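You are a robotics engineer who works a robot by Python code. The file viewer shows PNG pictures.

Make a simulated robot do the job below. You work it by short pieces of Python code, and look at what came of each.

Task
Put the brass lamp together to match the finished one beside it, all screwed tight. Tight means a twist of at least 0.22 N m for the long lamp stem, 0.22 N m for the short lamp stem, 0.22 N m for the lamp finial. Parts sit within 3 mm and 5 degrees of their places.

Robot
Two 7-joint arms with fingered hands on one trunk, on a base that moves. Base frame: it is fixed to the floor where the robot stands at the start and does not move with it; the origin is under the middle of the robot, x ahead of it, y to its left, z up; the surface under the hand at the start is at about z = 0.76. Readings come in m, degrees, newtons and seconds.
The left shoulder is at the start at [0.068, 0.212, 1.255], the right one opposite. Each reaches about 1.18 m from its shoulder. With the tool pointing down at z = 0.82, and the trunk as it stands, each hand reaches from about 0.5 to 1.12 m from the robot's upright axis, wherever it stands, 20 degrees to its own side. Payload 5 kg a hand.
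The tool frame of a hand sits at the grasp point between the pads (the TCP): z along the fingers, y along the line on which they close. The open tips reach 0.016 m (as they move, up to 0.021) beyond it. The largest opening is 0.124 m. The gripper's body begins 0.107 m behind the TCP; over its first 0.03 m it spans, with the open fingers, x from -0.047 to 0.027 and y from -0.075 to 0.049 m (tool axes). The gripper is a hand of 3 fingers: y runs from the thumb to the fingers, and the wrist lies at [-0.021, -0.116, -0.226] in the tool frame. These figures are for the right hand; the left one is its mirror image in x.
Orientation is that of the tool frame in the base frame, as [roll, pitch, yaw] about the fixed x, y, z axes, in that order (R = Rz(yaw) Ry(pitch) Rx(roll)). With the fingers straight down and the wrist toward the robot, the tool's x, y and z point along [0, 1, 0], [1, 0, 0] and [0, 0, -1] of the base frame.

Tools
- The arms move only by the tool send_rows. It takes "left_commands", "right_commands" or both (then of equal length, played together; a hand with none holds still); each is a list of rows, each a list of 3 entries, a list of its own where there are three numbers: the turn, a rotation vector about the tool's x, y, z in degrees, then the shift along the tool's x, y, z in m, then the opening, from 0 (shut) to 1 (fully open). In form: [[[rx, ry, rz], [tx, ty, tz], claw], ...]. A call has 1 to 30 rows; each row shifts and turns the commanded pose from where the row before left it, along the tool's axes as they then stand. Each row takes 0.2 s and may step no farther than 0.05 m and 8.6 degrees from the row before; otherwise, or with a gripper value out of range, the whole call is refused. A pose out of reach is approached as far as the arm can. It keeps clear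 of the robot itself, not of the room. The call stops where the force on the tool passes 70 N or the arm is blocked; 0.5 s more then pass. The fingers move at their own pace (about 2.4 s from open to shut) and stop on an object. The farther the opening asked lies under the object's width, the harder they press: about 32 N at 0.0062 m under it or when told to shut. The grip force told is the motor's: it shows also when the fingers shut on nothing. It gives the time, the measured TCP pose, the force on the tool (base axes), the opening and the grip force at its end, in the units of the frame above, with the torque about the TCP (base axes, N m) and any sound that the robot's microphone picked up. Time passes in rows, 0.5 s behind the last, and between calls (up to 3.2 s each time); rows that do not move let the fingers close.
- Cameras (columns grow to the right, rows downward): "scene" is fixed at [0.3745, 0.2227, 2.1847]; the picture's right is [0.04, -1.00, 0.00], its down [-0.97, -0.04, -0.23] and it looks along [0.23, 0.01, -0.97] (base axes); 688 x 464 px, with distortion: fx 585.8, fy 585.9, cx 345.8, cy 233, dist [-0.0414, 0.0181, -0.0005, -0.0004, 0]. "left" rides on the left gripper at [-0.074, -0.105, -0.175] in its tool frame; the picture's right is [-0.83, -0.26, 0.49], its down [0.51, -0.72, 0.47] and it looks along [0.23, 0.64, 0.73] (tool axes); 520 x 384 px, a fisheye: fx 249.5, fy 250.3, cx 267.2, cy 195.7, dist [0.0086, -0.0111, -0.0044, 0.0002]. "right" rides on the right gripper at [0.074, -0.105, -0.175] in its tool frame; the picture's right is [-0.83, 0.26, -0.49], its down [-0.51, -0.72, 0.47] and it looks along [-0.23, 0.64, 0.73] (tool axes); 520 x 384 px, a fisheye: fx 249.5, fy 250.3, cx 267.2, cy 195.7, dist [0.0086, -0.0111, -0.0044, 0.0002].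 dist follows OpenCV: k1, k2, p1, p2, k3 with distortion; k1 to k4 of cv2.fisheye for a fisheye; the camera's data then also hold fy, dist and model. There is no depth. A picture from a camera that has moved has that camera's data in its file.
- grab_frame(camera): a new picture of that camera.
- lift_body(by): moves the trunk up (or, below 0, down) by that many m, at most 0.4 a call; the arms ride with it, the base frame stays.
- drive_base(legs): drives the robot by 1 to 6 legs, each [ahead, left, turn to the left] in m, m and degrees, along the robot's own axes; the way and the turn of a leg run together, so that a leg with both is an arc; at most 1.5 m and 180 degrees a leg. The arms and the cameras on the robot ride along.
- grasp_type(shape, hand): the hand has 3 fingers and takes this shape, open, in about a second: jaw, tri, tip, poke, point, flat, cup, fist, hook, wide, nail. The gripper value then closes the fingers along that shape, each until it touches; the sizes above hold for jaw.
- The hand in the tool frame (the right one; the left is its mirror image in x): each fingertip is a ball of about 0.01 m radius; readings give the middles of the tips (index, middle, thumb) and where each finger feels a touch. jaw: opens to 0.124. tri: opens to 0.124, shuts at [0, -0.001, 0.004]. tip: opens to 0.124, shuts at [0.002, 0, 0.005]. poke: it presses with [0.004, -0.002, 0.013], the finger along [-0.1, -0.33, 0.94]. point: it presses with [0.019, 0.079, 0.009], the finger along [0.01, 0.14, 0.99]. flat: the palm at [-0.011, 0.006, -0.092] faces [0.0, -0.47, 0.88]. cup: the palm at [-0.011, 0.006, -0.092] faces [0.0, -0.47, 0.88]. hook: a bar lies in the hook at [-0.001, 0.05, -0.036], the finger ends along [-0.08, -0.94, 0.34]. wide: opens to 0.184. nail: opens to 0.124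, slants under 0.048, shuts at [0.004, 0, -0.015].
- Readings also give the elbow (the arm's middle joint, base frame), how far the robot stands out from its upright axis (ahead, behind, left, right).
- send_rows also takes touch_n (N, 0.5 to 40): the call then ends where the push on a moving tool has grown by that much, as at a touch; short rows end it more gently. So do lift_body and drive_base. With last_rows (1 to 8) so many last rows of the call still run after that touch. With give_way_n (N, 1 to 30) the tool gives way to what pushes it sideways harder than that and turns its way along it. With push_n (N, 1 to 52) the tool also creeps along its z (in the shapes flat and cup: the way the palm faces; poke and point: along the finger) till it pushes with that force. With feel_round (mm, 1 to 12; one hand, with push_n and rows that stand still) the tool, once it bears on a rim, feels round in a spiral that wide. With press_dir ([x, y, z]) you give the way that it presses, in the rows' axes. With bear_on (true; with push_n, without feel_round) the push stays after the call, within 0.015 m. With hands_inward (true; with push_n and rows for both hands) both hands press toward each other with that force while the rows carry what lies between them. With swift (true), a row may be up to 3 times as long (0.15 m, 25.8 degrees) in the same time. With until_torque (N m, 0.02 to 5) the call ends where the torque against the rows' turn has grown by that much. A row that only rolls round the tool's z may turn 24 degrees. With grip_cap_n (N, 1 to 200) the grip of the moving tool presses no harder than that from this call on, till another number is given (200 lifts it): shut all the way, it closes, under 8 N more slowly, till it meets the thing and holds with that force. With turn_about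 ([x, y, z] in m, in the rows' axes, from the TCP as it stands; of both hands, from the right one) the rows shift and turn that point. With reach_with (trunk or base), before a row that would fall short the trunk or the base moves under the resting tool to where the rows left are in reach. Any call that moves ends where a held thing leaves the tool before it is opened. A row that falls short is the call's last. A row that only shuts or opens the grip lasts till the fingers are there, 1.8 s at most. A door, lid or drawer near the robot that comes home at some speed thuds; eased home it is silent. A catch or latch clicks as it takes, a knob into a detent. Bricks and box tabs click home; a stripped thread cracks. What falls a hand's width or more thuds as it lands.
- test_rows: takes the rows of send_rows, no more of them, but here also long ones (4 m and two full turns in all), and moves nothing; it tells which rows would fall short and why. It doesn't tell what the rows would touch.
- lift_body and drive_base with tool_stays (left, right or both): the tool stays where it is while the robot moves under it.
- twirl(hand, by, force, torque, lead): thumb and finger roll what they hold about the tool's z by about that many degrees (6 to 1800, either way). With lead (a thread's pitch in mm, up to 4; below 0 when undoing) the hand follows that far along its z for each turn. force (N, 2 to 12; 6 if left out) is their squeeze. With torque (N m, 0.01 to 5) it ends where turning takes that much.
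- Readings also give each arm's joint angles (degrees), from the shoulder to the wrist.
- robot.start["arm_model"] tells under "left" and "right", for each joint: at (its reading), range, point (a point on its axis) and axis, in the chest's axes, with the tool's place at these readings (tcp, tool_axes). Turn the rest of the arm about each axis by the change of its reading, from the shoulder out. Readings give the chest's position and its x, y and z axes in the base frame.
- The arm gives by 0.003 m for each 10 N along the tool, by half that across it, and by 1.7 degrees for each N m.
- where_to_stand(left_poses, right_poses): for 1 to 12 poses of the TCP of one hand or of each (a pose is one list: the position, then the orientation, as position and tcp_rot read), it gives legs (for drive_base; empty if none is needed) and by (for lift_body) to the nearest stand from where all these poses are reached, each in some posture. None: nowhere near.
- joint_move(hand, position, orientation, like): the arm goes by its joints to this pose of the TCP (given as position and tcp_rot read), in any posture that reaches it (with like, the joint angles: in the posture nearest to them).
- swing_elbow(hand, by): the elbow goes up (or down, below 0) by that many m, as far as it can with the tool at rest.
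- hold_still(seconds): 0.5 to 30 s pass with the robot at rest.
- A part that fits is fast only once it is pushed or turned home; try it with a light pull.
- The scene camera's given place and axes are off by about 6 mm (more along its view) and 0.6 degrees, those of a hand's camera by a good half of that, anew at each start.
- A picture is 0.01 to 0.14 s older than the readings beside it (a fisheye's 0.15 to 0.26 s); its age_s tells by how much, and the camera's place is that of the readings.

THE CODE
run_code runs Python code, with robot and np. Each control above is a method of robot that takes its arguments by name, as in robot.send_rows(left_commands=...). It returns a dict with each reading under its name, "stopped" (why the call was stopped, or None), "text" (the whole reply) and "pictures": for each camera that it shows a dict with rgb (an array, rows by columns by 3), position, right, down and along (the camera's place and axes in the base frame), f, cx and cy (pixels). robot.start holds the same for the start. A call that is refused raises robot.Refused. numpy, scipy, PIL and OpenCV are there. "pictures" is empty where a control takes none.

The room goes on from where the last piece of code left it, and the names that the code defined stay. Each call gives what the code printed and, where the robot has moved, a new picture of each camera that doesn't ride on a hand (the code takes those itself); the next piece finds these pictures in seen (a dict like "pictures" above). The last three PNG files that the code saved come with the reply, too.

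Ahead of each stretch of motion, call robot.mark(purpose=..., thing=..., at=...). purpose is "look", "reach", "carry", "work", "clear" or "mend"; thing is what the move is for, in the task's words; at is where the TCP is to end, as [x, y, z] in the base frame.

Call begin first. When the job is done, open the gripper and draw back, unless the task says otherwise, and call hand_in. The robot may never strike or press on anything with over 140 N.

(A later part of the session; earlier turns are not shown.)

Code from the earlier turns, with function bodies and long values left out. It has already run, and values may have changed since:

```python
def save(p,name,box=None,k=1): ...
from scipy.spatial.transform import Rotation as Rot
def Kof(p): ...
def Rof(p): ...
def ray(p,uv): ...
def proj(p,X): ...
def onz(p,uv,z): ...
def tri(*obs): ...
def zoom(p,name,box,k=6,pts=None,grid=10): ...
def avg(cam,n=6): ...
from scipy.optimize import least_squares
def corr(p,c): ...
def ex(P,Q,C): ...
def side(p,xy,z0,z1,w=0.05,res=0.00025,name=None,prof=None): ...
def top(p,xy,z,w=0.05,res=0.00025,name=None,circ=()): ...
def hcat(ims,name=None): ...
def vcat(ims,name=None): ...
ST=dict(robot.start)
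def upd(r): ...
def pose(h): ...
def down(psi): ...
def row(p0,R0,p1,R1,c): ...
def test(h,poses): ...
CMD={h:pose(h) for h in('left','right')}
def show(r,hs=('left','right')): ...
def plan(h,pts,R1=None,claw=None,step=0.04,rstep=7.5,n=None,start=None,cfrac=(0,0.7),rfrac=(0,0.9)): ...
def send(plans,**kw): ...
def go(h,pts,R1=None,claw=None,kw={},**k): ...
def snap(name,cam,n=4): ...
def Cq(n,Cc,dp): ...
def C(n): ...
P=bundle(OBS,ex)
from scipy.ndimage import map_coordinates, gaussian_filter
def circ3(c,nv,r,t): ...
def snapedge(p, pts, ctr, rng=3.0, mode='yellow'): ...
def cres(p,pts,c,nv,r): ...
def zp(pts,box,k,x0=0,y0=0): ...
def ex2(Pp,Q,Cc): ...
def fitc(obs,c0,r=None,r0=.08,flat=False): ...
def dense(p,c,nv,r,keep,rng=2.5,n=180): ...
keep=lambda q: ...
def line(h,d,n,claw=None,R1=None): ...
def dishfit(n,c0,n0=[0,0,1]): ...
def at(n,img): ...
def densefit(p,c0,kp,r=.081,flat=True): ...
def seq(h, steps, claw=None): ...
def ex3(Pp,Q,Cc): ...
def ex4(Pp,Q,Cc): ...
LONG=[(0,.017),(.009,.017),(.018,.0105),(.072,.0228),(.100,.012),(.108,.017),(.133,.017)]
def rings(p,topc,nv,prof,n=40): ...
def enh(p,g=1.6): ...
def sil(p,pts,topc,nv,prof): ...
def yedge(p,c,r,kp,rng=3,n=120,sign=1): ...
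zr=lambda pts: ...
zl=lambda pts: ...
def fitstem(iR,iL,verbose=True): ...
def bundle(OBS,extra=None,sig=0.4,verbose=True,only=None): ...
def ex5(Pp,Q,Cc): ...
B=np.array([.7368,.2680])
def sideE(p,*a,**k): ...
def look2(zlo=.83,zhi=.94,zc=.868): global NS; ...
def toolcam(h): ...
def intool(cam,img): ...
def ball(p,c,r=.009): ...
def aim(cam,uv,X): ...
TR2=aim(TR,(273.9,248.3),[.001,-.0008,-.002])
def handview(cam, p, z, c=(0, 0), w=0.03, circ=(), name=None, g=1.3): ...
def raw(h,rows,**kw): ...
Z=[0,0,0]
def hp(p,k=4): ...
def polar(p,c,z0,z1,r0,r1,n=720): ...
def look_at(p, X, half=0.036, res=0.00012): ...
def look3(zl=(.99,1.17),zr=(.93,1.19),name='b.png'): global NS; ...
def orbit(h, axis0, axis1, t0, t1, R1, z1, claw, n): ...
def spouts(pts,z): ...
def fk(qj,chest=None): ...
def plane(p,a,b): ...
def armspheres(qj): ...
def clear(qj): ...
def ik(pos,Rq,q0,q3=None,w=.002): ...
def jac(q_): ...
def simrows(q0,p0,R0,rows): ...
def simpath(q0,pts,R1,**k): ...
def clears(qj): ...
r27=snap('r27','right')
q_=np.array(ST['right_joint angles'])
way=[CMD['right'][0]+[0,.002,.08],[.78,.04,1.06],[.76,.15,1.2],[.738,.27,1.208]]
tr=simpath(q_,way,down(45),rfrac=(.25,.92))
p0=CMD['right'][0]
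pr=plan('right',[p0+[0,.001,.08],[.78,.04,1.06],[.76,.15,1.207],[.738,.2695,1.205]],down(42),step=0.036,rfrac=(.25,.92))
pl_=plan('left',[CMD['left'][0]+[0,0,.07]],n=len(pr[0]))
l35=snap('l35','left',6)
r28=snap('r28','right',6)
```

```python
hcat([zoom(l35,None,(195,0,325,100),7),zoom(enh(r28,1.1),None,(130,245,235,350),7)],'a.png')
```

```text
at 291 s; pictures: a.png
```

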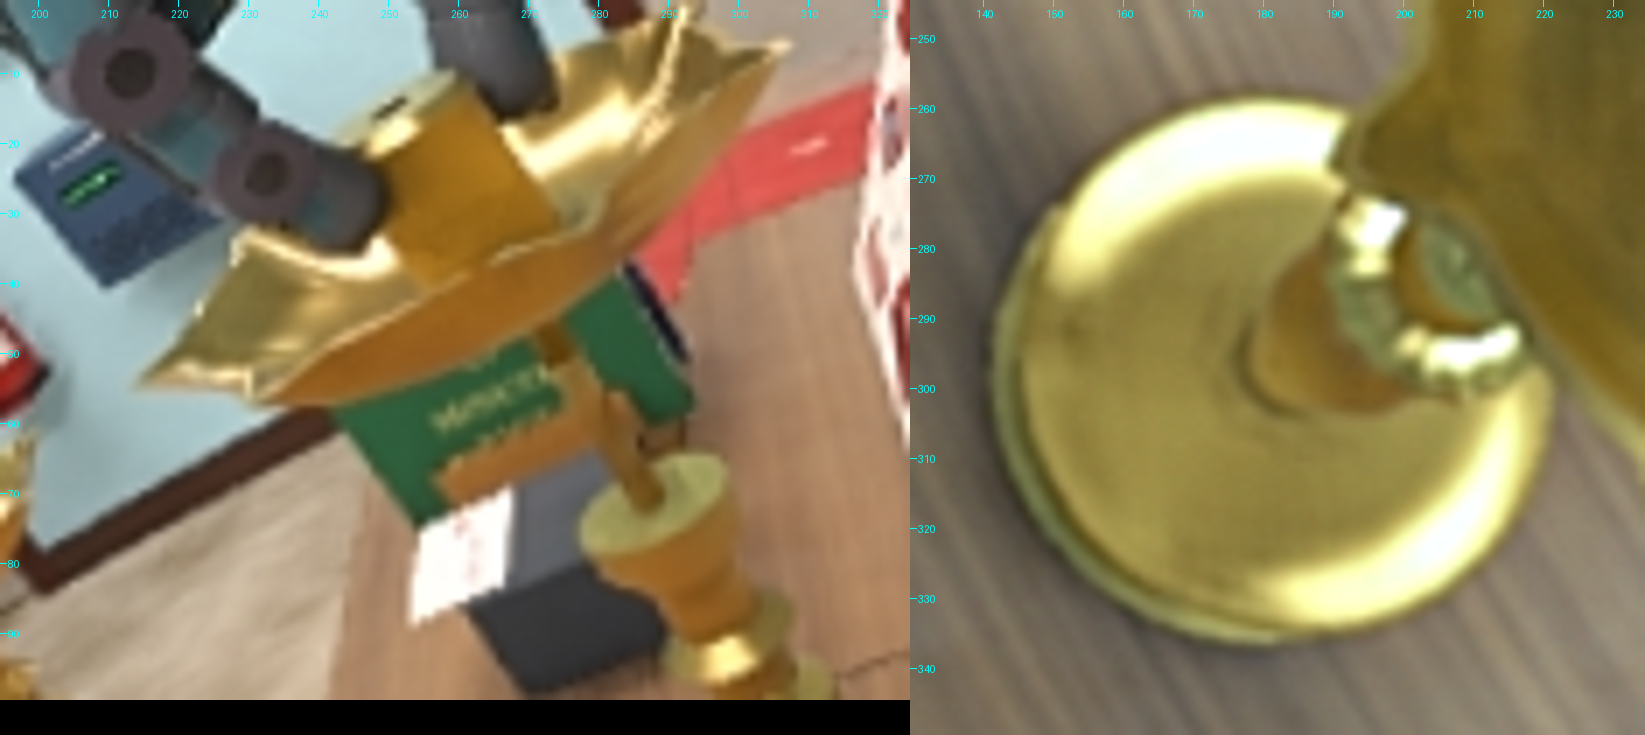

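```python
zl=lambda pts:zp(pts,np.array([195,0]),7); zr=lambda pts:zp(pts,np.array([130,245]),7,910,0); zr4=lambda pts:zp(pts,np.array([170,170]),4,640,0)
Ltips=zl([(135,384),(795,44),(247,399),(238,229),(597,226)]); Lhole=zl([(391,107)])[0]; Lfl=zl([(653,504)])[0]
Rtips=zr4([(988,65),(777,123),(718,395),(925,637),(1172,601)]); Rhole=zr4([(1063,311)])[0]
Rrim=snapedge(r28,zr([(1075,190),(1130,135),(1200,104),(1270,96),(1325,108),(1554,410),(1540,480),(1500,555),(1440,605),(1370,630)]),np.array([184,297.]),rng=1.5)
Rbelly=zr([(1250,335),(1262,290),(1258,375),(1290,405),(1340,418),(1390,410)]); Rring=zr([(1325,270),(1330,225),(1340,320),(1375,370),(1420,395),(1470,402),(1515,385)])
def fitbowl():
    def un(x): return corr(C('r28'),x[:6]),corr(C('l35'),x[6:12]),x[12:15],Rot.from_rotvec([x[15],x[16],0])*Rot.from_rotvec([0,0,x[17]])
    def f(x):
        cr,cl,T,Q=un(x); a=np.arange(7)*2*np.pi/7; tips=T+Q.apply(np.c_[x[18]*np.cos(a),x[18]*np.sin(a),-x[19]+0*a]); out=[x[:12]/np.array(([.0012]*3+[.005]*3)*2)]
        for cam,obs in((cr,Rtips),(cl,Ltips)):
            uv=proj(cam,tips)
            for q in obs: out.append((uv[np.argmin(((uv-q)**2).sum(1))]-q)/.8)
        up=[0,0,1]
        out+=[(proj(cr,T)-Rhole)/.4,(proj(cl,T)-Lhole)/.4,(proj(cl,np.r_[B,1.1058])-Lfl)/.3,cres(cr,Rrim,np.r_[B,.851],up,x[20])/.5,sil(cr,Rbelly,np.r_[B,1.0],up,LONG[2:5])/.0007,cres(cr,Rring,np.r_[B,1.0145],up,.027)/.7,[(x[18]-.0715)/.001,(x[19]-.017)/.002,(x[20]-.082)/.001]]
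        return np.concatenate(out)
    so=least_squares(f,np.r_[np.zeros(12),B,1.208,0,0,np.radians(17),.0715,.017,.082],x_scale=.002,loss='soft_l1',f_scale=1.5); x=so.x
    cr,cl,T,Q=un(x); sd=np.sqrt(np.diag(np.linalg.inv(so.jac.T@so.jac))); nv=Q.apply([0,0,1])
    print('top-B',(T[:2]-B)*1000,T[2],'tilt',np.degrees(nv[:2]),'bottom-B',((T-.041*nv)[:2]-B)*1000,'yaw',np.degrees(x[17]),x[18:],'cost',so.cost,sd[12:18],x[:12]); return T,nv
T,nv=fitbowl()
```

```text
top-B [ 1.7065 -2.6585] 1.206990577940519 tilt [ 0.7918 -0.277 ] bottom-B [ 1.1399 -2.4603] yaw 16.620389319535096 [0.0717 0.0178 0.0821] cost 34.03007920247656 [0.0007 0.0008 0.0007 0.0092 0.0098 0.0068] [-0.0008  0.0022  0.0015  0.005   0.0075 -0.0002 -0.0005  0.0004 -0.0004 -0.0012  0.0019 -0.0026]
at 291 s; pictures: none, as the robot has not moved
```

```python
c0=CMD['right']
r=send({'right':seq('right',[([-.0012,.0026,-.001],2),([0,0,-.008],3),([0,0,-.055],14)])},touch_n=4)
```

```text
t 293.1 stopped: stopped in row 7 (right hand): the force on the tool changed by as much as was asked; the commanded pose now lies on the row's line, as far along as the tool got
  right {'position': [0.7372, 0.2722, 1.1945], 'tcp_rot': [179.9, 0.1, 131.9], 'contact_force': [-0.1, -0.6, -3.8], 'wrist_torque': [-0.01, -0.01, 0.02], 'finger_gap': 0.021, 'gripper_force': 32.1, 'shape': 'tip', 'fingertips': [[0.0015, 0.019, 0.0046], [-0.0119, -0.0029, -0.0713], [0.0, -0.0231, 0.0033]], 'joint angles': [137.8, 7.3, -98.3, 83.9, 89.5, -57.0, 39.6], 'elbow': [0.5153, -0.2358, 1.4284]}
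  + right_touch : [[0.0021, 0.0131, 0.0049], None, [0.0013, -0.0151, 0.0038]]
  + right joints allow a turn about the tool's z of : [120.0, -110.0]
  + stopped in row 7 (right hand) : the force on the tool changed by as much as was asked; the commanded pose now lies on the row's line, as far along as the tool got
  err mm right [ 0.4  0.1 53.5] [-0.0075 -0.1412 -0.0999]
at 293 s; pictures: scene
```

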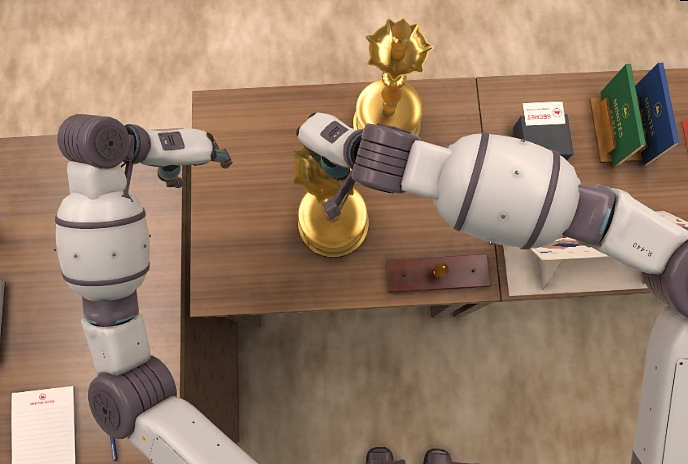

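```python
l36=snap('l36','left',6); r29=snap('r29','right',6)
hcat([side(C('l36'),B,1.06,1.23,.08,.0002),sideE(C('r29'),B,.90,1.26,.08,.0004)],'a.png')
```

```text
l36 cam in tool [-0.0743 -0.1069 -0.1754] [0.2306 0.6402 0.7329]
r29 cam in tool [ 0.0739 -0.1063 -0.1759] [-0.2312  0.6387  0.7339]
at 293 s; pictures: a.png
```

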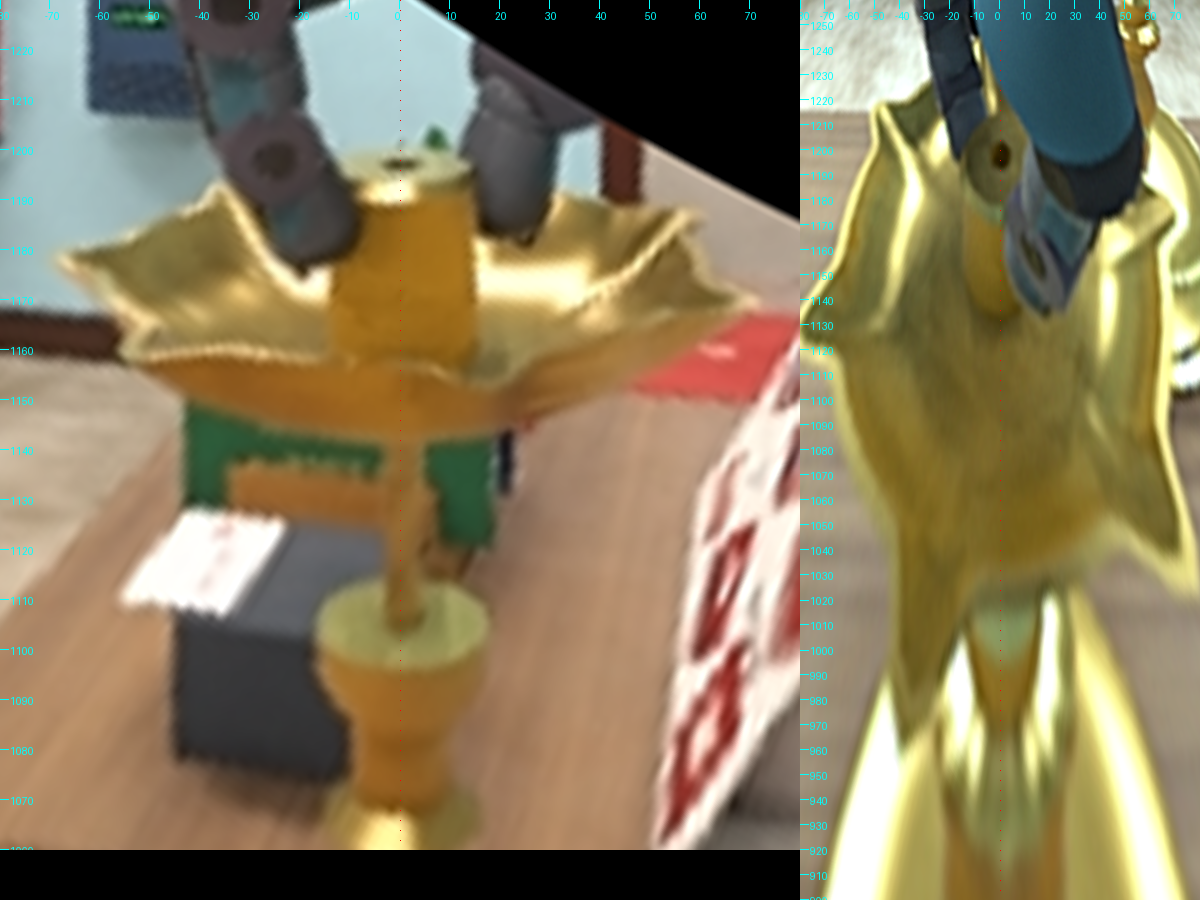

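```python
r=raw('right',[[Z,Z,0.0]]*3,push_n=6,feel_round=2.5)
```

```text
t 314.0 stopped: None
  right {'position': [0.7371, 0.2713, 1.1432], 'tcp_rot': [179.8, 0.1, 132.1], 'contact_force': [-1.3, 1.0, 1.2], 'wrist_torque': [0.04, -0.05, 0.02], 'finger_gap': 0.0199, 'gripper_force': 32.2, 'shape': 'tip', 'fingertips': [[0.0015, 0.019, 0.0046], [-0.0119, -0.0029, -0.0713], [-0.001, -0.0217, 0.0023]], 'joint angles': [132.7, 8.0, -97.6, 86.1, 82.9, -56.6, 42.3], 'elbow': [0.5265, -0.2419, 1.3879]}
  + left_mean force : [0.06, -0.04, 0.02]
  + right_mean force : [0.15, -0.14, -0.4]
  + right_touch : [[0.0024, 0.0135, 0.0049], None, [-0.0001, -0.0146, 0.0031]]
  + right joints allow a turn about the tool's z of : [120.0, -120.0]
  + the right tool went since the first touch : [-0.0001, 0.0, 0.0001]
  err mm right [ -0.1  -0.9 -51.3] [ 0.0669 -0.0743  0.2002]
at 314 s; pictures: scene
```

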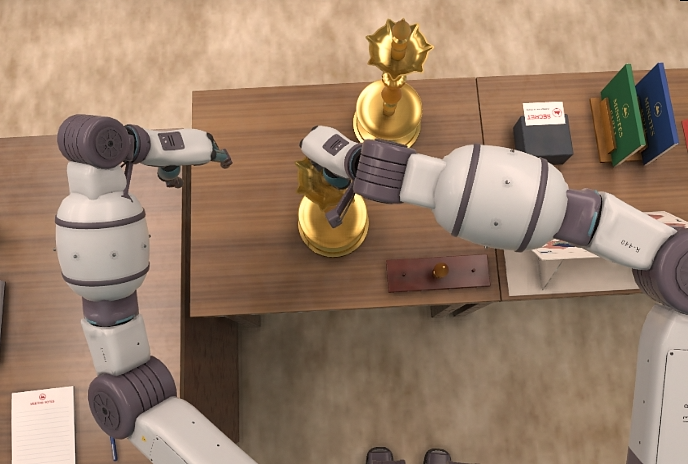

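```python
l37=snap('l37','left',6); r30=snap('r30','right',6)
hcat([side(C('l37'),B,1.04,1.21,.08,.0002),sideE(C('r30'),B,.90,1.22,.08,.0004)],'a.png')
```

```text
l37 cam in tool [-0.0744 -0.107  -0.1753] [0.2309 0.6403 0.7327]
r30 cam in tool [ 0.0736 -0.1047 -0.1761] [-0.2315  0.6416  0.7312]
at 314 s; pictures: a.png
```

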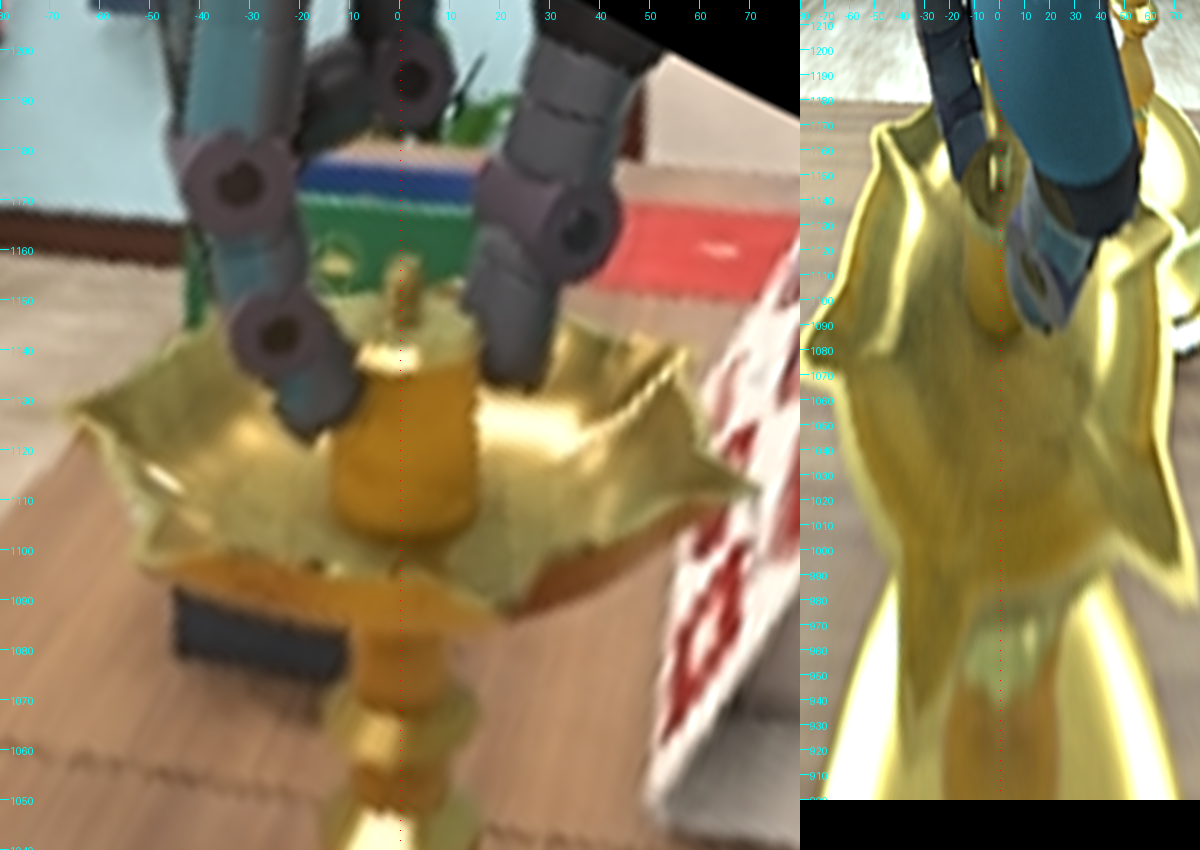

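```python
q_=np.array(ST['right_joint angles']); p0=pose('right')[0]
for psi in(0,20,42):
    way=[p0+[0,0,.04],[.70,.18,1.185],[.63,.04,1.04],[.615,.009,.90],[.615,.009,.823]]
    tr=simpath(q_,way,down(psi),rfrac=(.15,.7)); print(psi,np.round(tr[-1]),fk(tr[-1])[0][3],np.min([clears(q2) for q2 in tr[3:]],0),clears(tr[-1]))
```

```text
0 [ 118.   27. -121.  121.   37.  -73.  111.] [ 0.5074 -0.4046  1.2543] [0.048 0.033 0.181 0.021] [0.048 0.23  0.272 0.026]
20 [ 115.   34. -117.  121.   33.  -60.   89.] [ 0.4812 -0.4542  1.2285] [0.042 0.032 0.182 0.021] [0.042 0.218 0.269 0.026]
42 [ 111.   39. -112.  118.   41.  -46.   59.] [ 0.4567 -0.489   1.2069] [0.028 0.031 0.184 0.021] [0.028 0.206 0.274 0.026]
at 314 s; pictures: none, as the robot has not moved
```

```python
CMD['right']=(np.array([.7371,.2715,1.1432]),c0[1])
robot.mark(purpose='clear',thing='lamp bowl',at=[.737,.27,1.19])
r=raw('right',[[Z,Z,0.38]])
robot.mark(purpose='reach',thing='lamp finial',at=[.615,.009,.823])
p0=CMD['right'][0]
r=go('right',[p0+[0,0,.042],[.70,.18,1.19],[.63,.04,1.04],[.6155,.009,.92],[.6155,.009,.872]],down(20),0.42,step=0.042,rfrac=(.15,.7),cfrac=(.3,.8)); print(clears(np.array(ST['right_joint angles'])))
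```

```text
t 316.4 stopped: None
  right {'position': [0.7374, 0.2713, 1.1434], 'tcp_rot': [-180.0, 0.0, 132.0], 'contact_force': [0.8, 0.4, -0.8], 'wrist_torque': [0.0, 0.0, -0.01], 'finger_gap': 0.0484, 'gripper_force': 0.1, 'shape': 'tip', 'fingertips': [[0.0, 0.0329, 0.005], [-0.0126, -0.0045, -0.0578], [0.0001, -0.0349, 0.0033]], 'joint angles': [132.7, 7.9, -97.6, 85.9, 83.0, -56.8, 42.3], 'elbow': [0.5292, -0.2411, 1.3894]}
  + left_mean force : [0.04, 0.08, -0.21]
  + right_mean force : [0.1, 0.33, -0.42]
  + right joints allow a turn about the tool's z of : [120.0, -120.0]
  err mm right [ 0.3 -0.2  0.2] [-0.  0.  0.]
t 319.9 stopped: None
  right {'position': [0.6147, 0.0074, 0.8701], 'tcp_rot': [-179.8, 0.0, 110.1], 'contact_force': [-0.4, -0.3, -0.2], 'wrist_torque': [0.03, 0.0, 0.01], 'finger_gap': 0.0516, 'gripper_force': 0.0, 'shape': 'tip', 'fingertips': [[-0.0001, 0.0354, 0.0056], [-0.0127, -0.0045, -0.0577], [-0.0004, -0.0357, 0.0038]], 'joint angles': [119.2, 35.5, -115.0, 123.9, 39.0, -61.7, 86.9], 'elbow': [0.4798, -0.4637, 1.2604]}
  + right joints allow a turn about the tool's z of : [100.0, -50.0]
  err mm right [-0.8 -1.6 -1.9] [-0.0686  0.1879  0.1   ]
[0.072 0.22  0.271 0.019]
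at 320 s; pictures: scene
```

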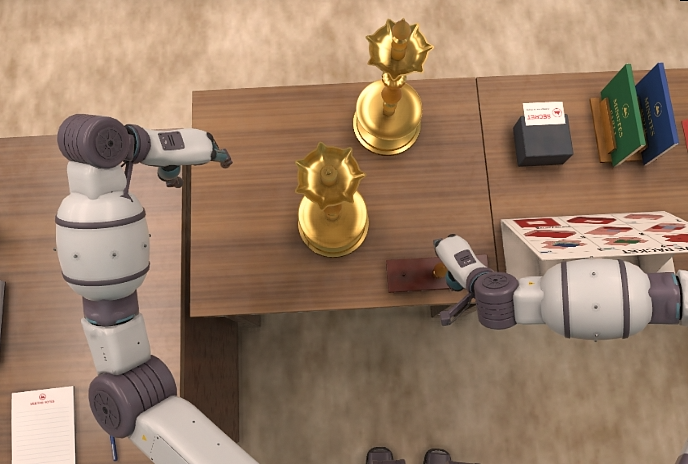

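```python
r31=snap('r31','right',6); l38=snap('l38','left',8); s10=snap('s10','scene')
zt=pose('right')[0][2]
hcat([handview(TR2,r31,zt-.8585,circ=(.002,),g=1.3),handview(TR2,r31,zt-.820,circ=(.0175,),g=1.3),side(C('l38'),P['fintip'],.75,.90,.06,.00025)],'a.png')
hcat([zoom(s10,None,(285,125,375,265),6),side(C('l38'),B,1.04,1.21,.08,.0002)],'b.png')
```

```text
r31 cam in tool [ 0.074  -0.1063 -0.1767] [-0.2313  0.6423  0.7307]
l38 cam in tool [-0.0743 -0.1064 -0.1773] [0.2298 0.6392 0.734 ]
at 320 s; pictures: a.png, b.png
```

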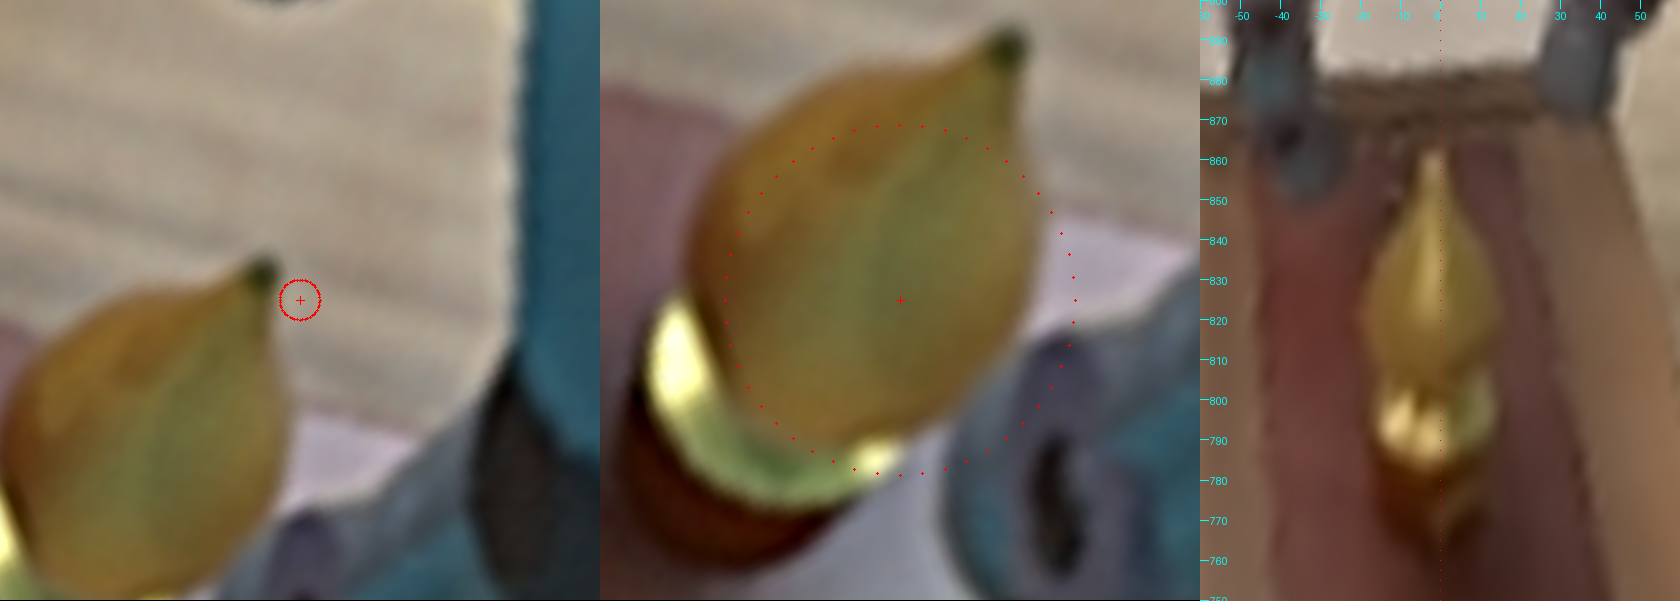

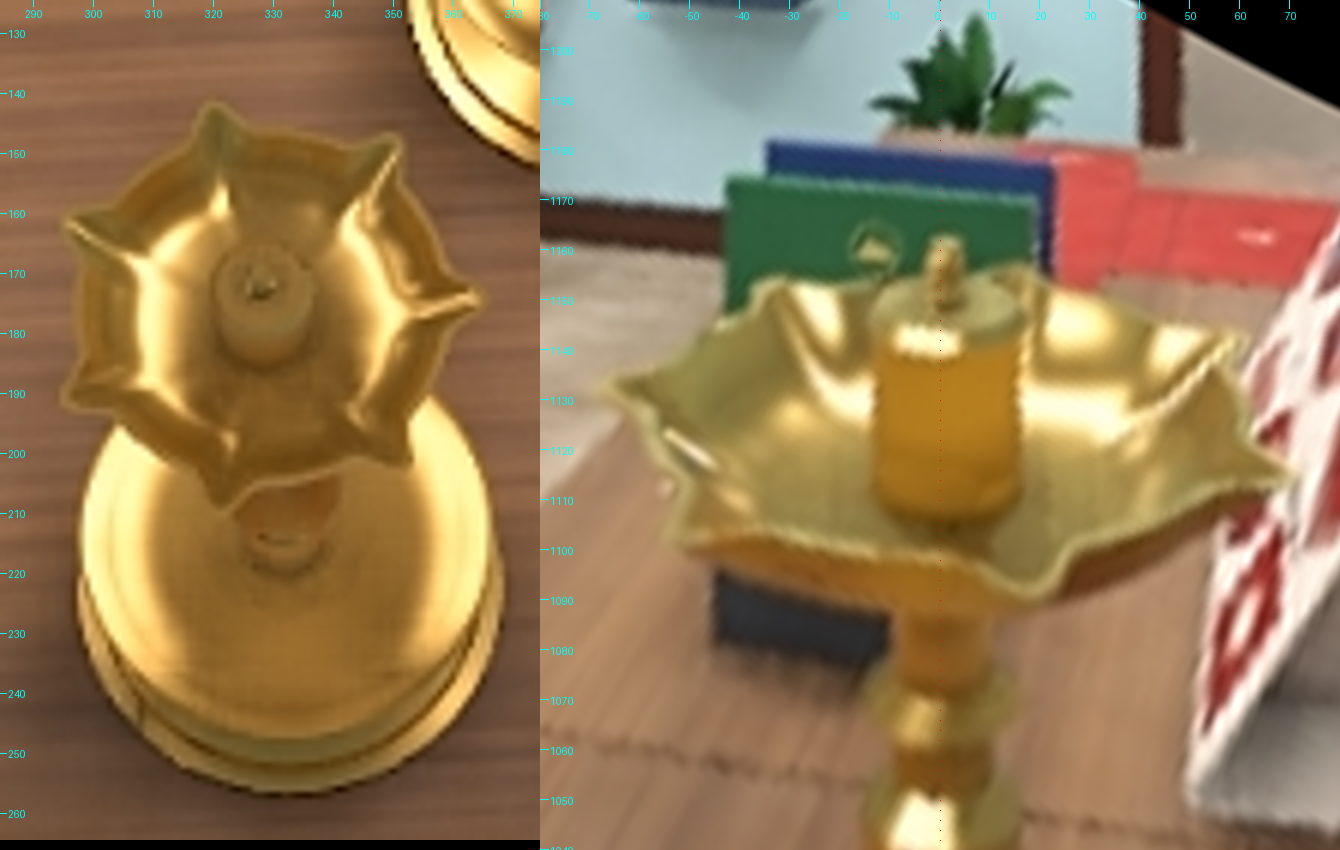

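```python
d=down(20).apply([.0027,.0036,0]); p0=CMD['right'][0]
r=go('right',[p0+d+[0,0,-.015],p0+d+[0,0,-.0475]],step=0.015,kw={}); print(clears(np.array(ST['right_joint angles'])))
```

```text
t 321.4 stopped: None
  right {'position': [0.6186, 0.0097, 0.8229], 'tcp_rot': [-179.8, 0.0, 110.1], 'contact_force': [-0.4, -0.2, -0.6], 'wrist_torque': [-0.02, -0.01, -0.01], 'finger_gap': 0.0516, 'gripper_force': 0.1, 'shape': 'tip', 'fingertips': [[-0.0001, 0.0354, 0.0056], [-0.0127, -0.0045, -0.0577], [-0.0004, -0.0357, 0.0038]], 'joint angles': [114.3, 34.2, -116.0, 120.6, 33.8, -60.3, 88.1], 'elbow': [0.4826, -0.4537, 1.2238]}
  + right joints allow a turn about the tool's z of : [100.0, -50.0]
  err mm right [ 0.6406 -3.0684 -1.6   ] [-0.0686  0.1879  0.1   ]
[0.04  0.216 0.266 0.027]
at 321 s; pictures: scene
```

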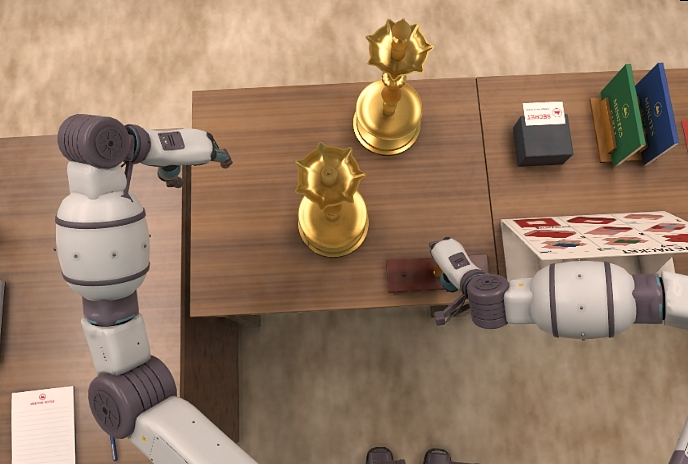

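```python
r32=snap('r32','right',6); l39=snap('l39','left',8)
zt=pose('right')[0][2]
hcat([handview(TR2,r32,zt-.8585,circ=(.002,),g=1.3),handview(TR2,r32,zt-.820,circ=(.0175,),g=1.3),side(C('l39'),P['fintip'],.75,.90,.06,.00025)],'a.png')
```

```text
r32 cam in tool [ 0.0757 -0.105  -0.1743] [-0.2321  0.6414  0.7313]
l39 cam in tool [-0.073  -0.1066 -0.176 ] [0.2311 0.6391 0.7336]
at 321 s; pictures: a.png
```

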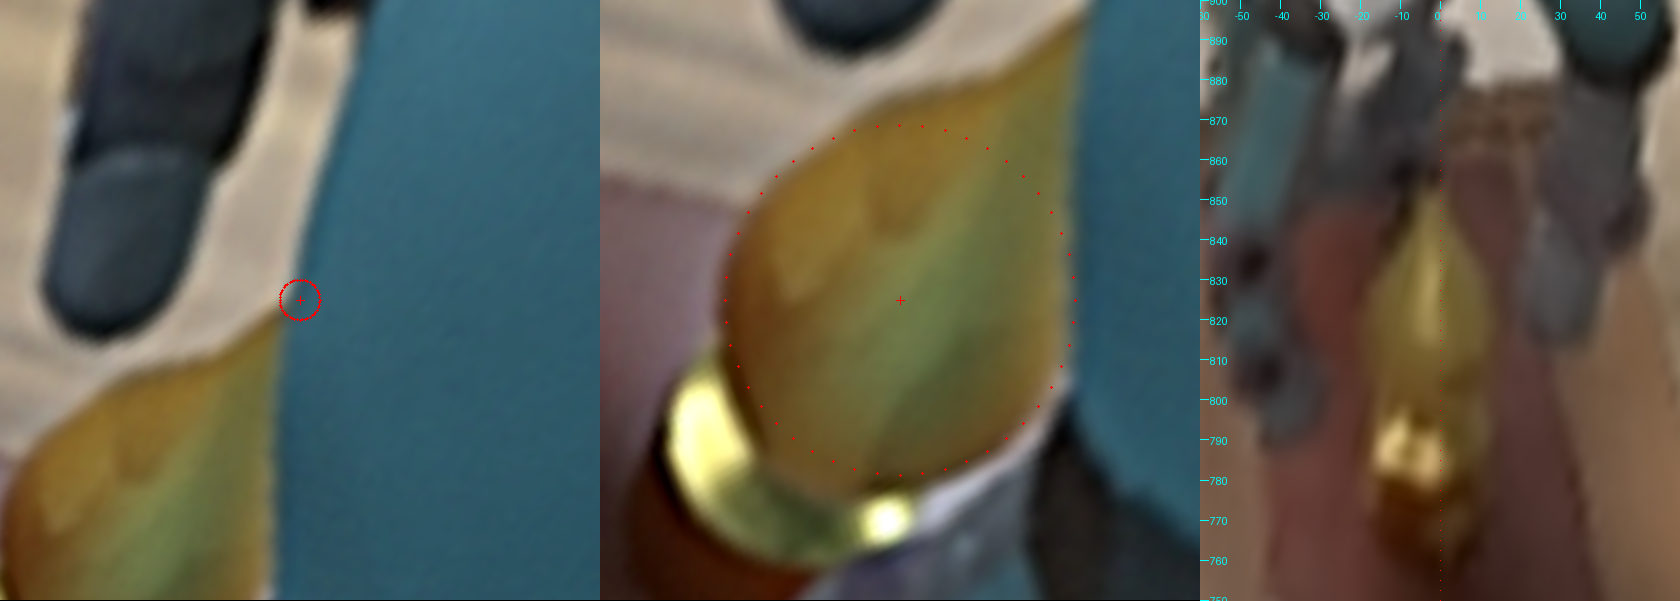

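```python
r=raw('right',[[Z,[-.0004,0,-.0012],.35],[Z,Z,0.0],[Z,Z,0.0],[Z,Z,0.0],[Z,Z,0.0],[Z,Z,0.0],[Z,Z,0.0]],grip_cap_n=18)
r33=snap('r33','right',6)
if r['right_touch'][0] and r['right_touch'][2] and r['right_gripper_force']>10:
    robot.mark(purpose='carry',thing='lamp finial',at=[.738,.271,1.205])
    r=go('right',[CMD['right'][0]+[0,0,.028]],step=0.01)
r34=snap('r34','right',6); l40=snap('l40','left',8)
hcat([handview(TR2,r33,.004,circ=(.0175,),g=1.3),handview(TR2,r34,.004,circ=(.0175,),g=1.3),side(C('l40'),P['fintip'],.75,.90,.06,.00025)],'a.png')
```

```text
t 324.3 stopped: None
  right {'position': [0.6193, 0.0112, 0.8238], 'tcp_rot': [-179.7, 0.0, 110.1], 'contact_force': [-0.6, -0.7, -0.5], 'wrist_torque': [0.0, 0.01, 0.0], 'finger_gap': 0.0294, 'gripper_force': 17.7, 'shape': 'tip', 'fingertips': [[0.0016, 0.0215, 0.0048], [-0.0123, -0.0028, -0.0715], [-0.0005, -0.0276, 0.0026]], 'joint angles': [114.4, 34.2, -116.0, 120.5, 34.1, -60.3, 87.9], 'elbow': [0.4814, -0.4529, 1.2255]}
  + left_mean force : [0.22, -0.07, 0.09]
  + right_mean force : [-0.81, 0.08, 0.01]
  + right_touch : [[0.0013, 0.0162, 0.0036], None, [-0.0006, -0.0198, 0.0056]]
  + right joints allow a turn about the tool's z of : [100.0, -50.0]
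  err mm right [ 1.2038 -1.1926 -1.9   ] [-0.1029  0.2818  0.1   ]
r33 cam in tool [ 0.0743 -0.1078 -0.1749] [-0.2297  0.6415  0.7319]
t 325.5 stopped: None
  right {'position': [0.6181, 0.0097, 0.8511], 'tcp_rot': [-179.8, -0.1, 110.1], 'contact_force': [0.5, 0.7, -2.4], 'wrist_torque': [0.0, 0.03, 0.02], 'finger_gap': 0.028, 'gripper_force': 18.3, 'shape': 'tip', 'fingertips': [[0.0016, 0.0215, 0.0048], [-0.0123, -0.0028, -0.0715], [-0.0002, -0.0266, 0.0037]], 'joint angles': [117.0, 34.8, -115.1, 122.2, 37.0, -61.1, 87.1], 'elbow': [0.4796, -0.4566, 1.2407]}
  + right_touch : [[0.0014, 0.0164, 0.0056], None, [-0.0007, -0.0202, 0.0055]]
  + right joints allow a turn about the tool's z of : [100.0, -50.0]
  err mm right [ 0.0038 -2.6926 -2.6   ] [0.0254 0.2222 0.1002]
r34 cam in tool [ 0.0747 -0.1051 -0.1751] [-0.2307  0.6411  0.732 ]
l40 cam in tool [-0.0728 -0.1067 -0.1761] [0.2298 0.6394 0.7338]
at 326 s; pictures: scene, a.png
```

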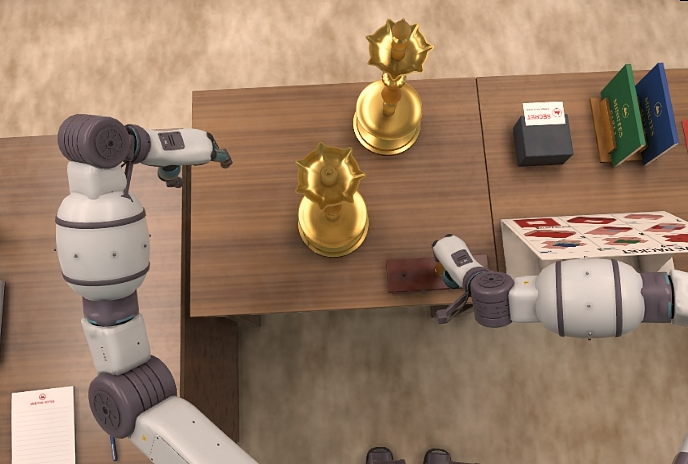

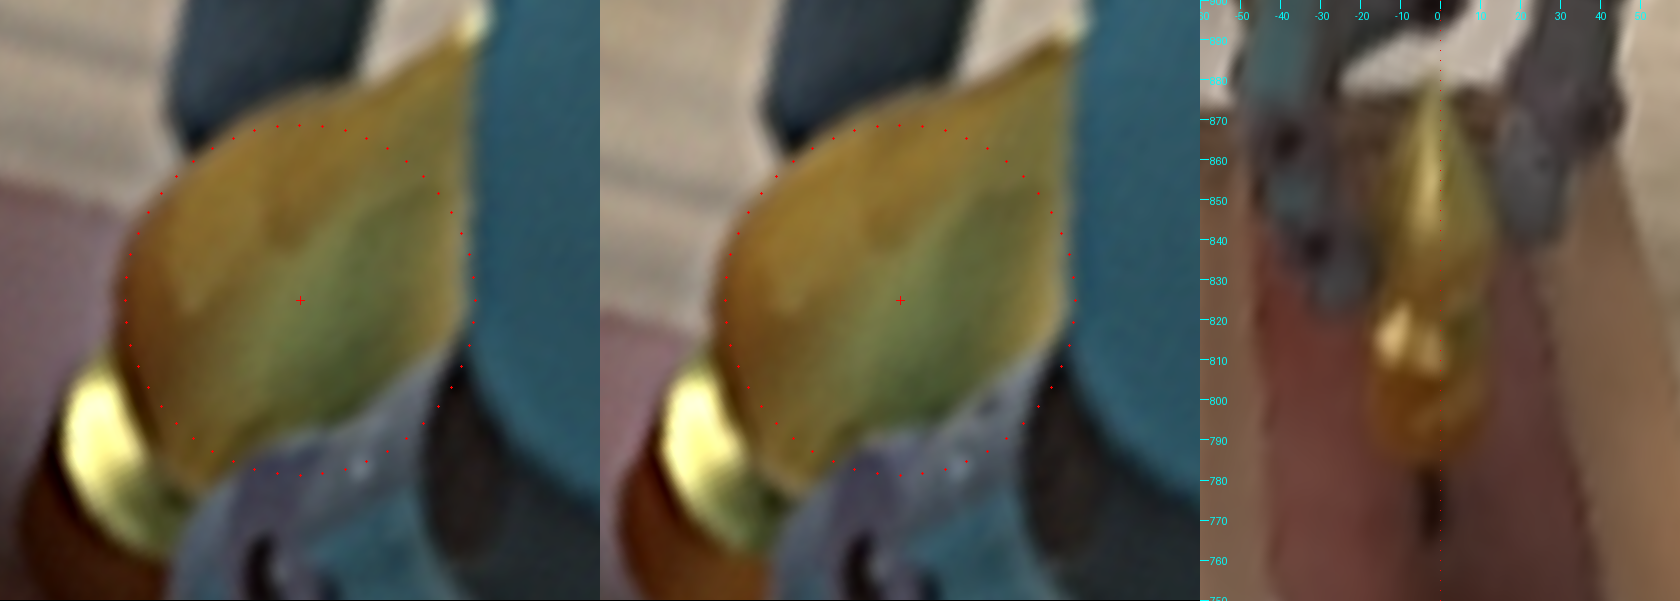

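```python
CMD['right']=(np.array([.6185,.0103,.8515]),Rot.from_euler('xyz',[-179.8,0,110.1],degrees=True))
p0=CMD['right'][0]
r=go('right',[p0+[.002,.005,.10],[.65,.08,1.14],[.695,.175,1.225],[.7378,.2725,1.223]],down(60),step=0.04,rfrac=(.2,.92))
```

```text
t 329.3 stopped: None
  right {'position': [0.737, 0.2724, 1.2236], 'tcp_rot': [179.9, 0.2, 149.9], 'contact_force': [0.7, -0.1, -2.2], 'wrist_torque': [0.0, -0.03, -0.02], 'finger_gap': 0.0278, 'gripper_force': 18.0, 'shape': 'tip', 'fingertips': [[0.0016, 0.0215, 0.0048], [-0.0114, -0.002, -0.0713], [-0.0002, -0.0266, 0.0037]], 'joint angles': [134.5, 8.0, -91.9, 78.9, 99.8, -58.0, 13.4], 'elbow': [0.5238, -0.2445, 1.4076]}
  + right_touch : [[0.0012, 0.016, 0.0048], None, [-0.0014, -0.0205, 0.0058]]
  + right joints allow a turn about the tool's z of : [130.0, -90.0]
  err mm right [-0.8 -0.1  0.6] [-0.0136 -0.2232 -0.0998]
at 329 s; pictures: scene
```

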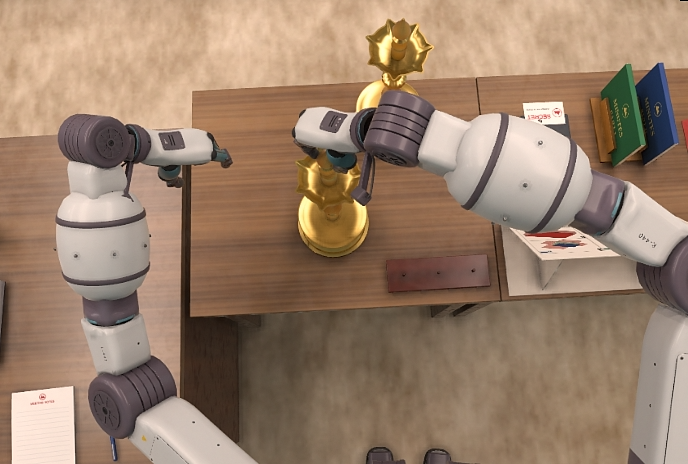

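```python
a,b=look3((1.09,1.25),(1.04,1.28))
```

```text
rr9 cam in tool [ 0.0755 -0.1047 -0.175 ] [-0.2304  0.6406  0.7324]
ll9 cam in tool [-0.0731 -0.1068 -0.176 ] [0.2308 0.64   0.7329]
at 329 s; pictures: b.png
```

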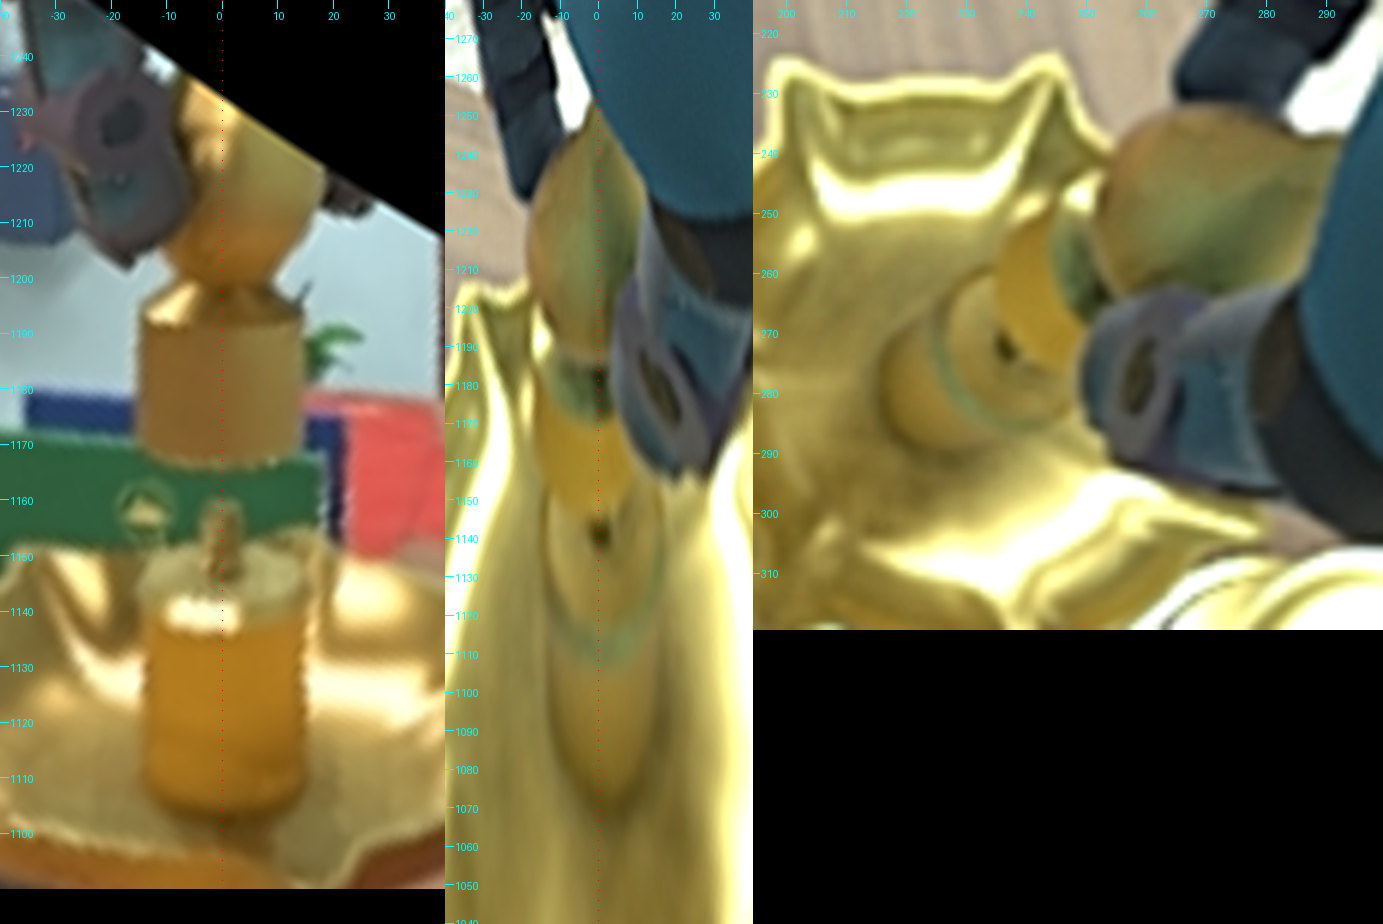

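```python
q=enh(C(a),1.1)
hcat([top(q,B,1.170,.025,.0001,circ=(.015,)),top(q,B,1.1455,.025,.0001,circ=(.004,.0133,.015)),top(q,B,1.1955,.025,.0001,circ=(.015,))],'a.png'); print(C(a)['position']-np.r_[B,1.17])
```

```text
[-0.119  -0.0497  0.2282]
at 329 s; pictures: a.png
```

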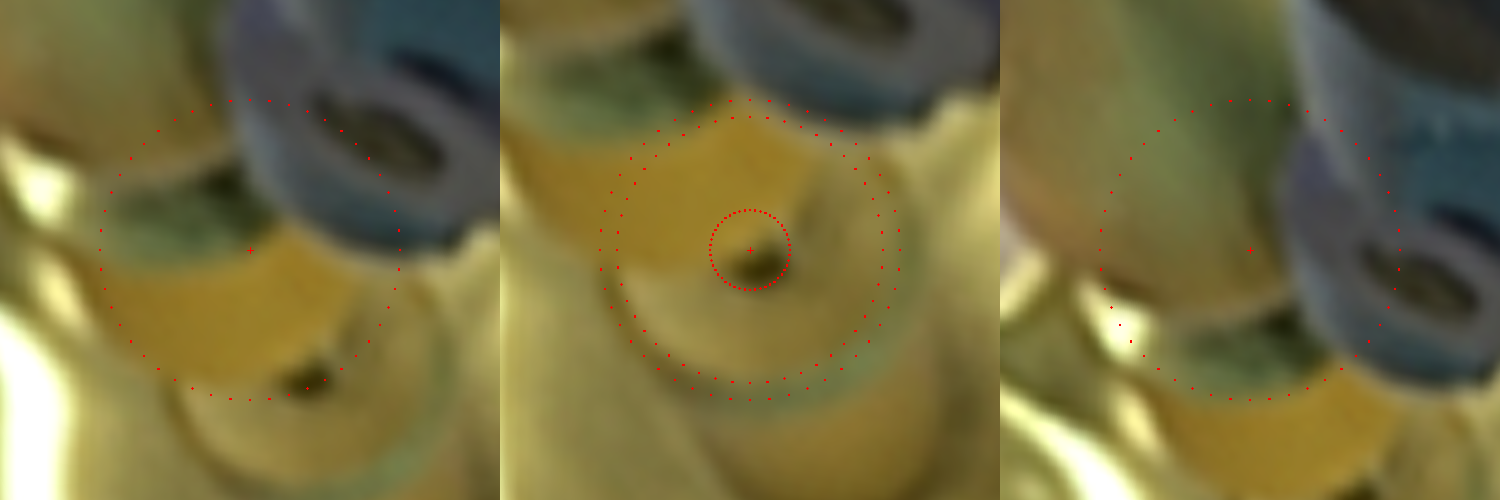

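```python
pp=snap('r35','right',12)
def stretch(p,box):
    a=p['rgb'].astype(float); sub=a[box[1]:box[3],box[0]:box[2]]; lo_=np.percentile(sub,2,axis=(0,1)); hi_=np.percentile(sub,85,axis=(0,1))
    a=a+1.2*(a-gaussian_filter(a,(1.5,1.5,0))); return np.clip((a-lo_)/(hi_-lo_)*230,0,255).astype(np.uint8)
box=(210,238,262,296); im=stretch(pp,box); q=C('r35'); t=np.linspace(0,2*np.pi,48)
hcat([zoom(im,None,box,14,grid=5),zoom(im,None,box,14,grid=5,pts=np.r_[proj(q,circ3(np.r_[B+[-.0004,.0015],1.170],[0,0,1],.015,t)),proj(q,circ3(np.r_[B+[.0003,-.001],1.1455],[0,0,1],.0133,t)),proj(q,circ3(np.r_[B+[-.0004,.001],1.1955],[0,0,1],.015,t))])],'a.png')
```

```text
r35 cam in tool [ 0.0755 -0.1047 -0.175 ] [-0.2304  0.6406  0.7324]
at 329 s; pictures: a.png
```

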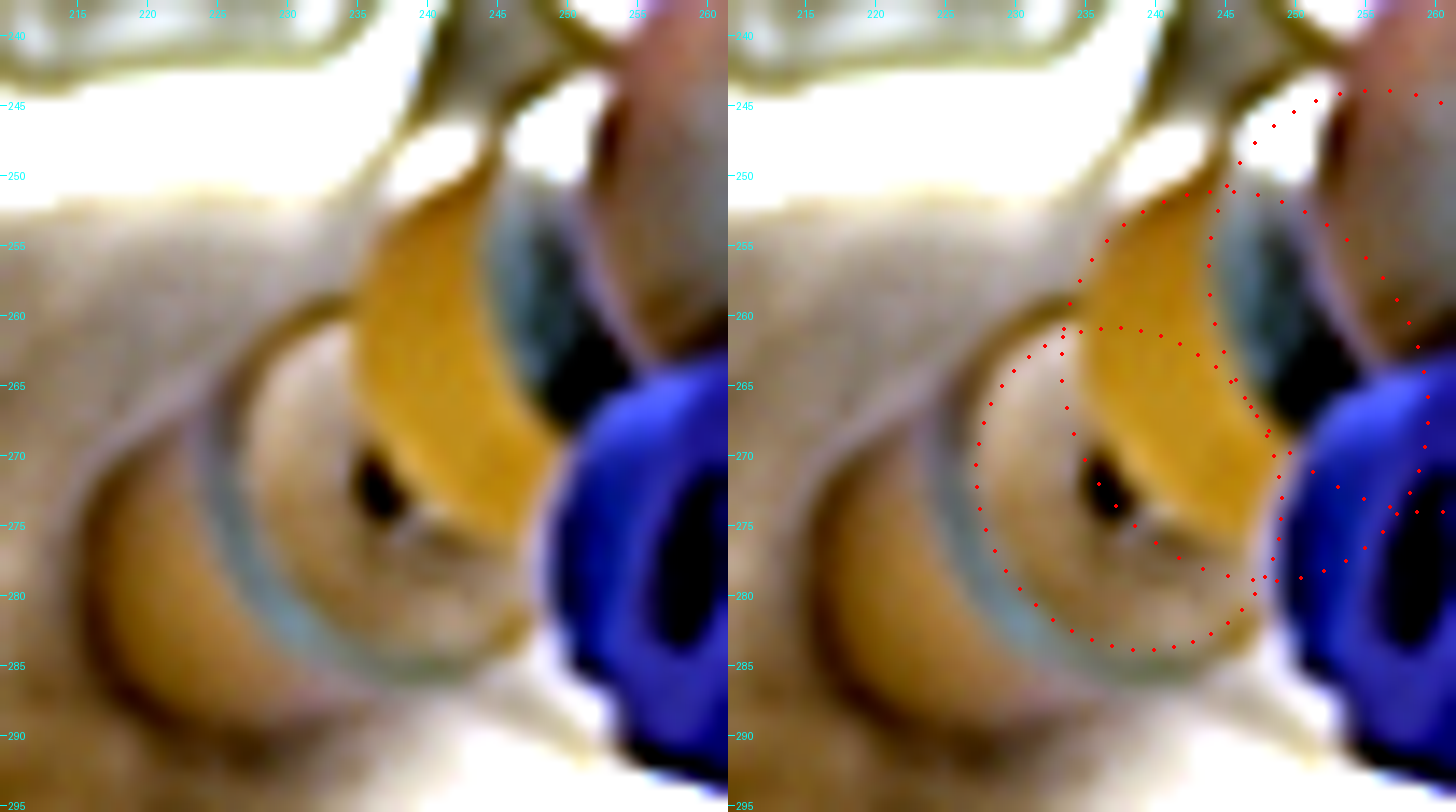

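```python
c0=CMD['right']
r=send({'right':line('right',[.0007,-.0029,-.007],3)})
```

```text
t 330.2 stopped: None
  right {'position': [0.7383, 0.2707, 1.2174], 'tcp_rot': [179.8, 0.2, 149.8], 'contact_force': [0.3, -0.3, -2.7], 'wrist_torque': [0.01, 0.01, 0.0], 'finger_gap': 0.0278, 'gripper_force': 18.0, 'shape': 'tip', 'fingertips': [[0.0016, 0.0215, 0.0048], [-0.0114, -0.002, -0.0713], [-0.0002, -0.0266, 0.0037]], 'joint angles': [134.0, 8.4, -92.1, 79.3, 99.2, -57.6, 13.5], 'elbow': [0.524, -0.2436, 1.4015]}
  + right_touch : [[0.001, 0.0154, 0.0036], None, [-0.0009, -0.0198, 0.0063]]
  + right joints allow a turn about the tool's z of : [140.0, -90.0]
  err mm right [-0.2  1.1  1.4] [ 0.0727 -0.2733 -0.1997]
at 330 s; pictures: scene
```

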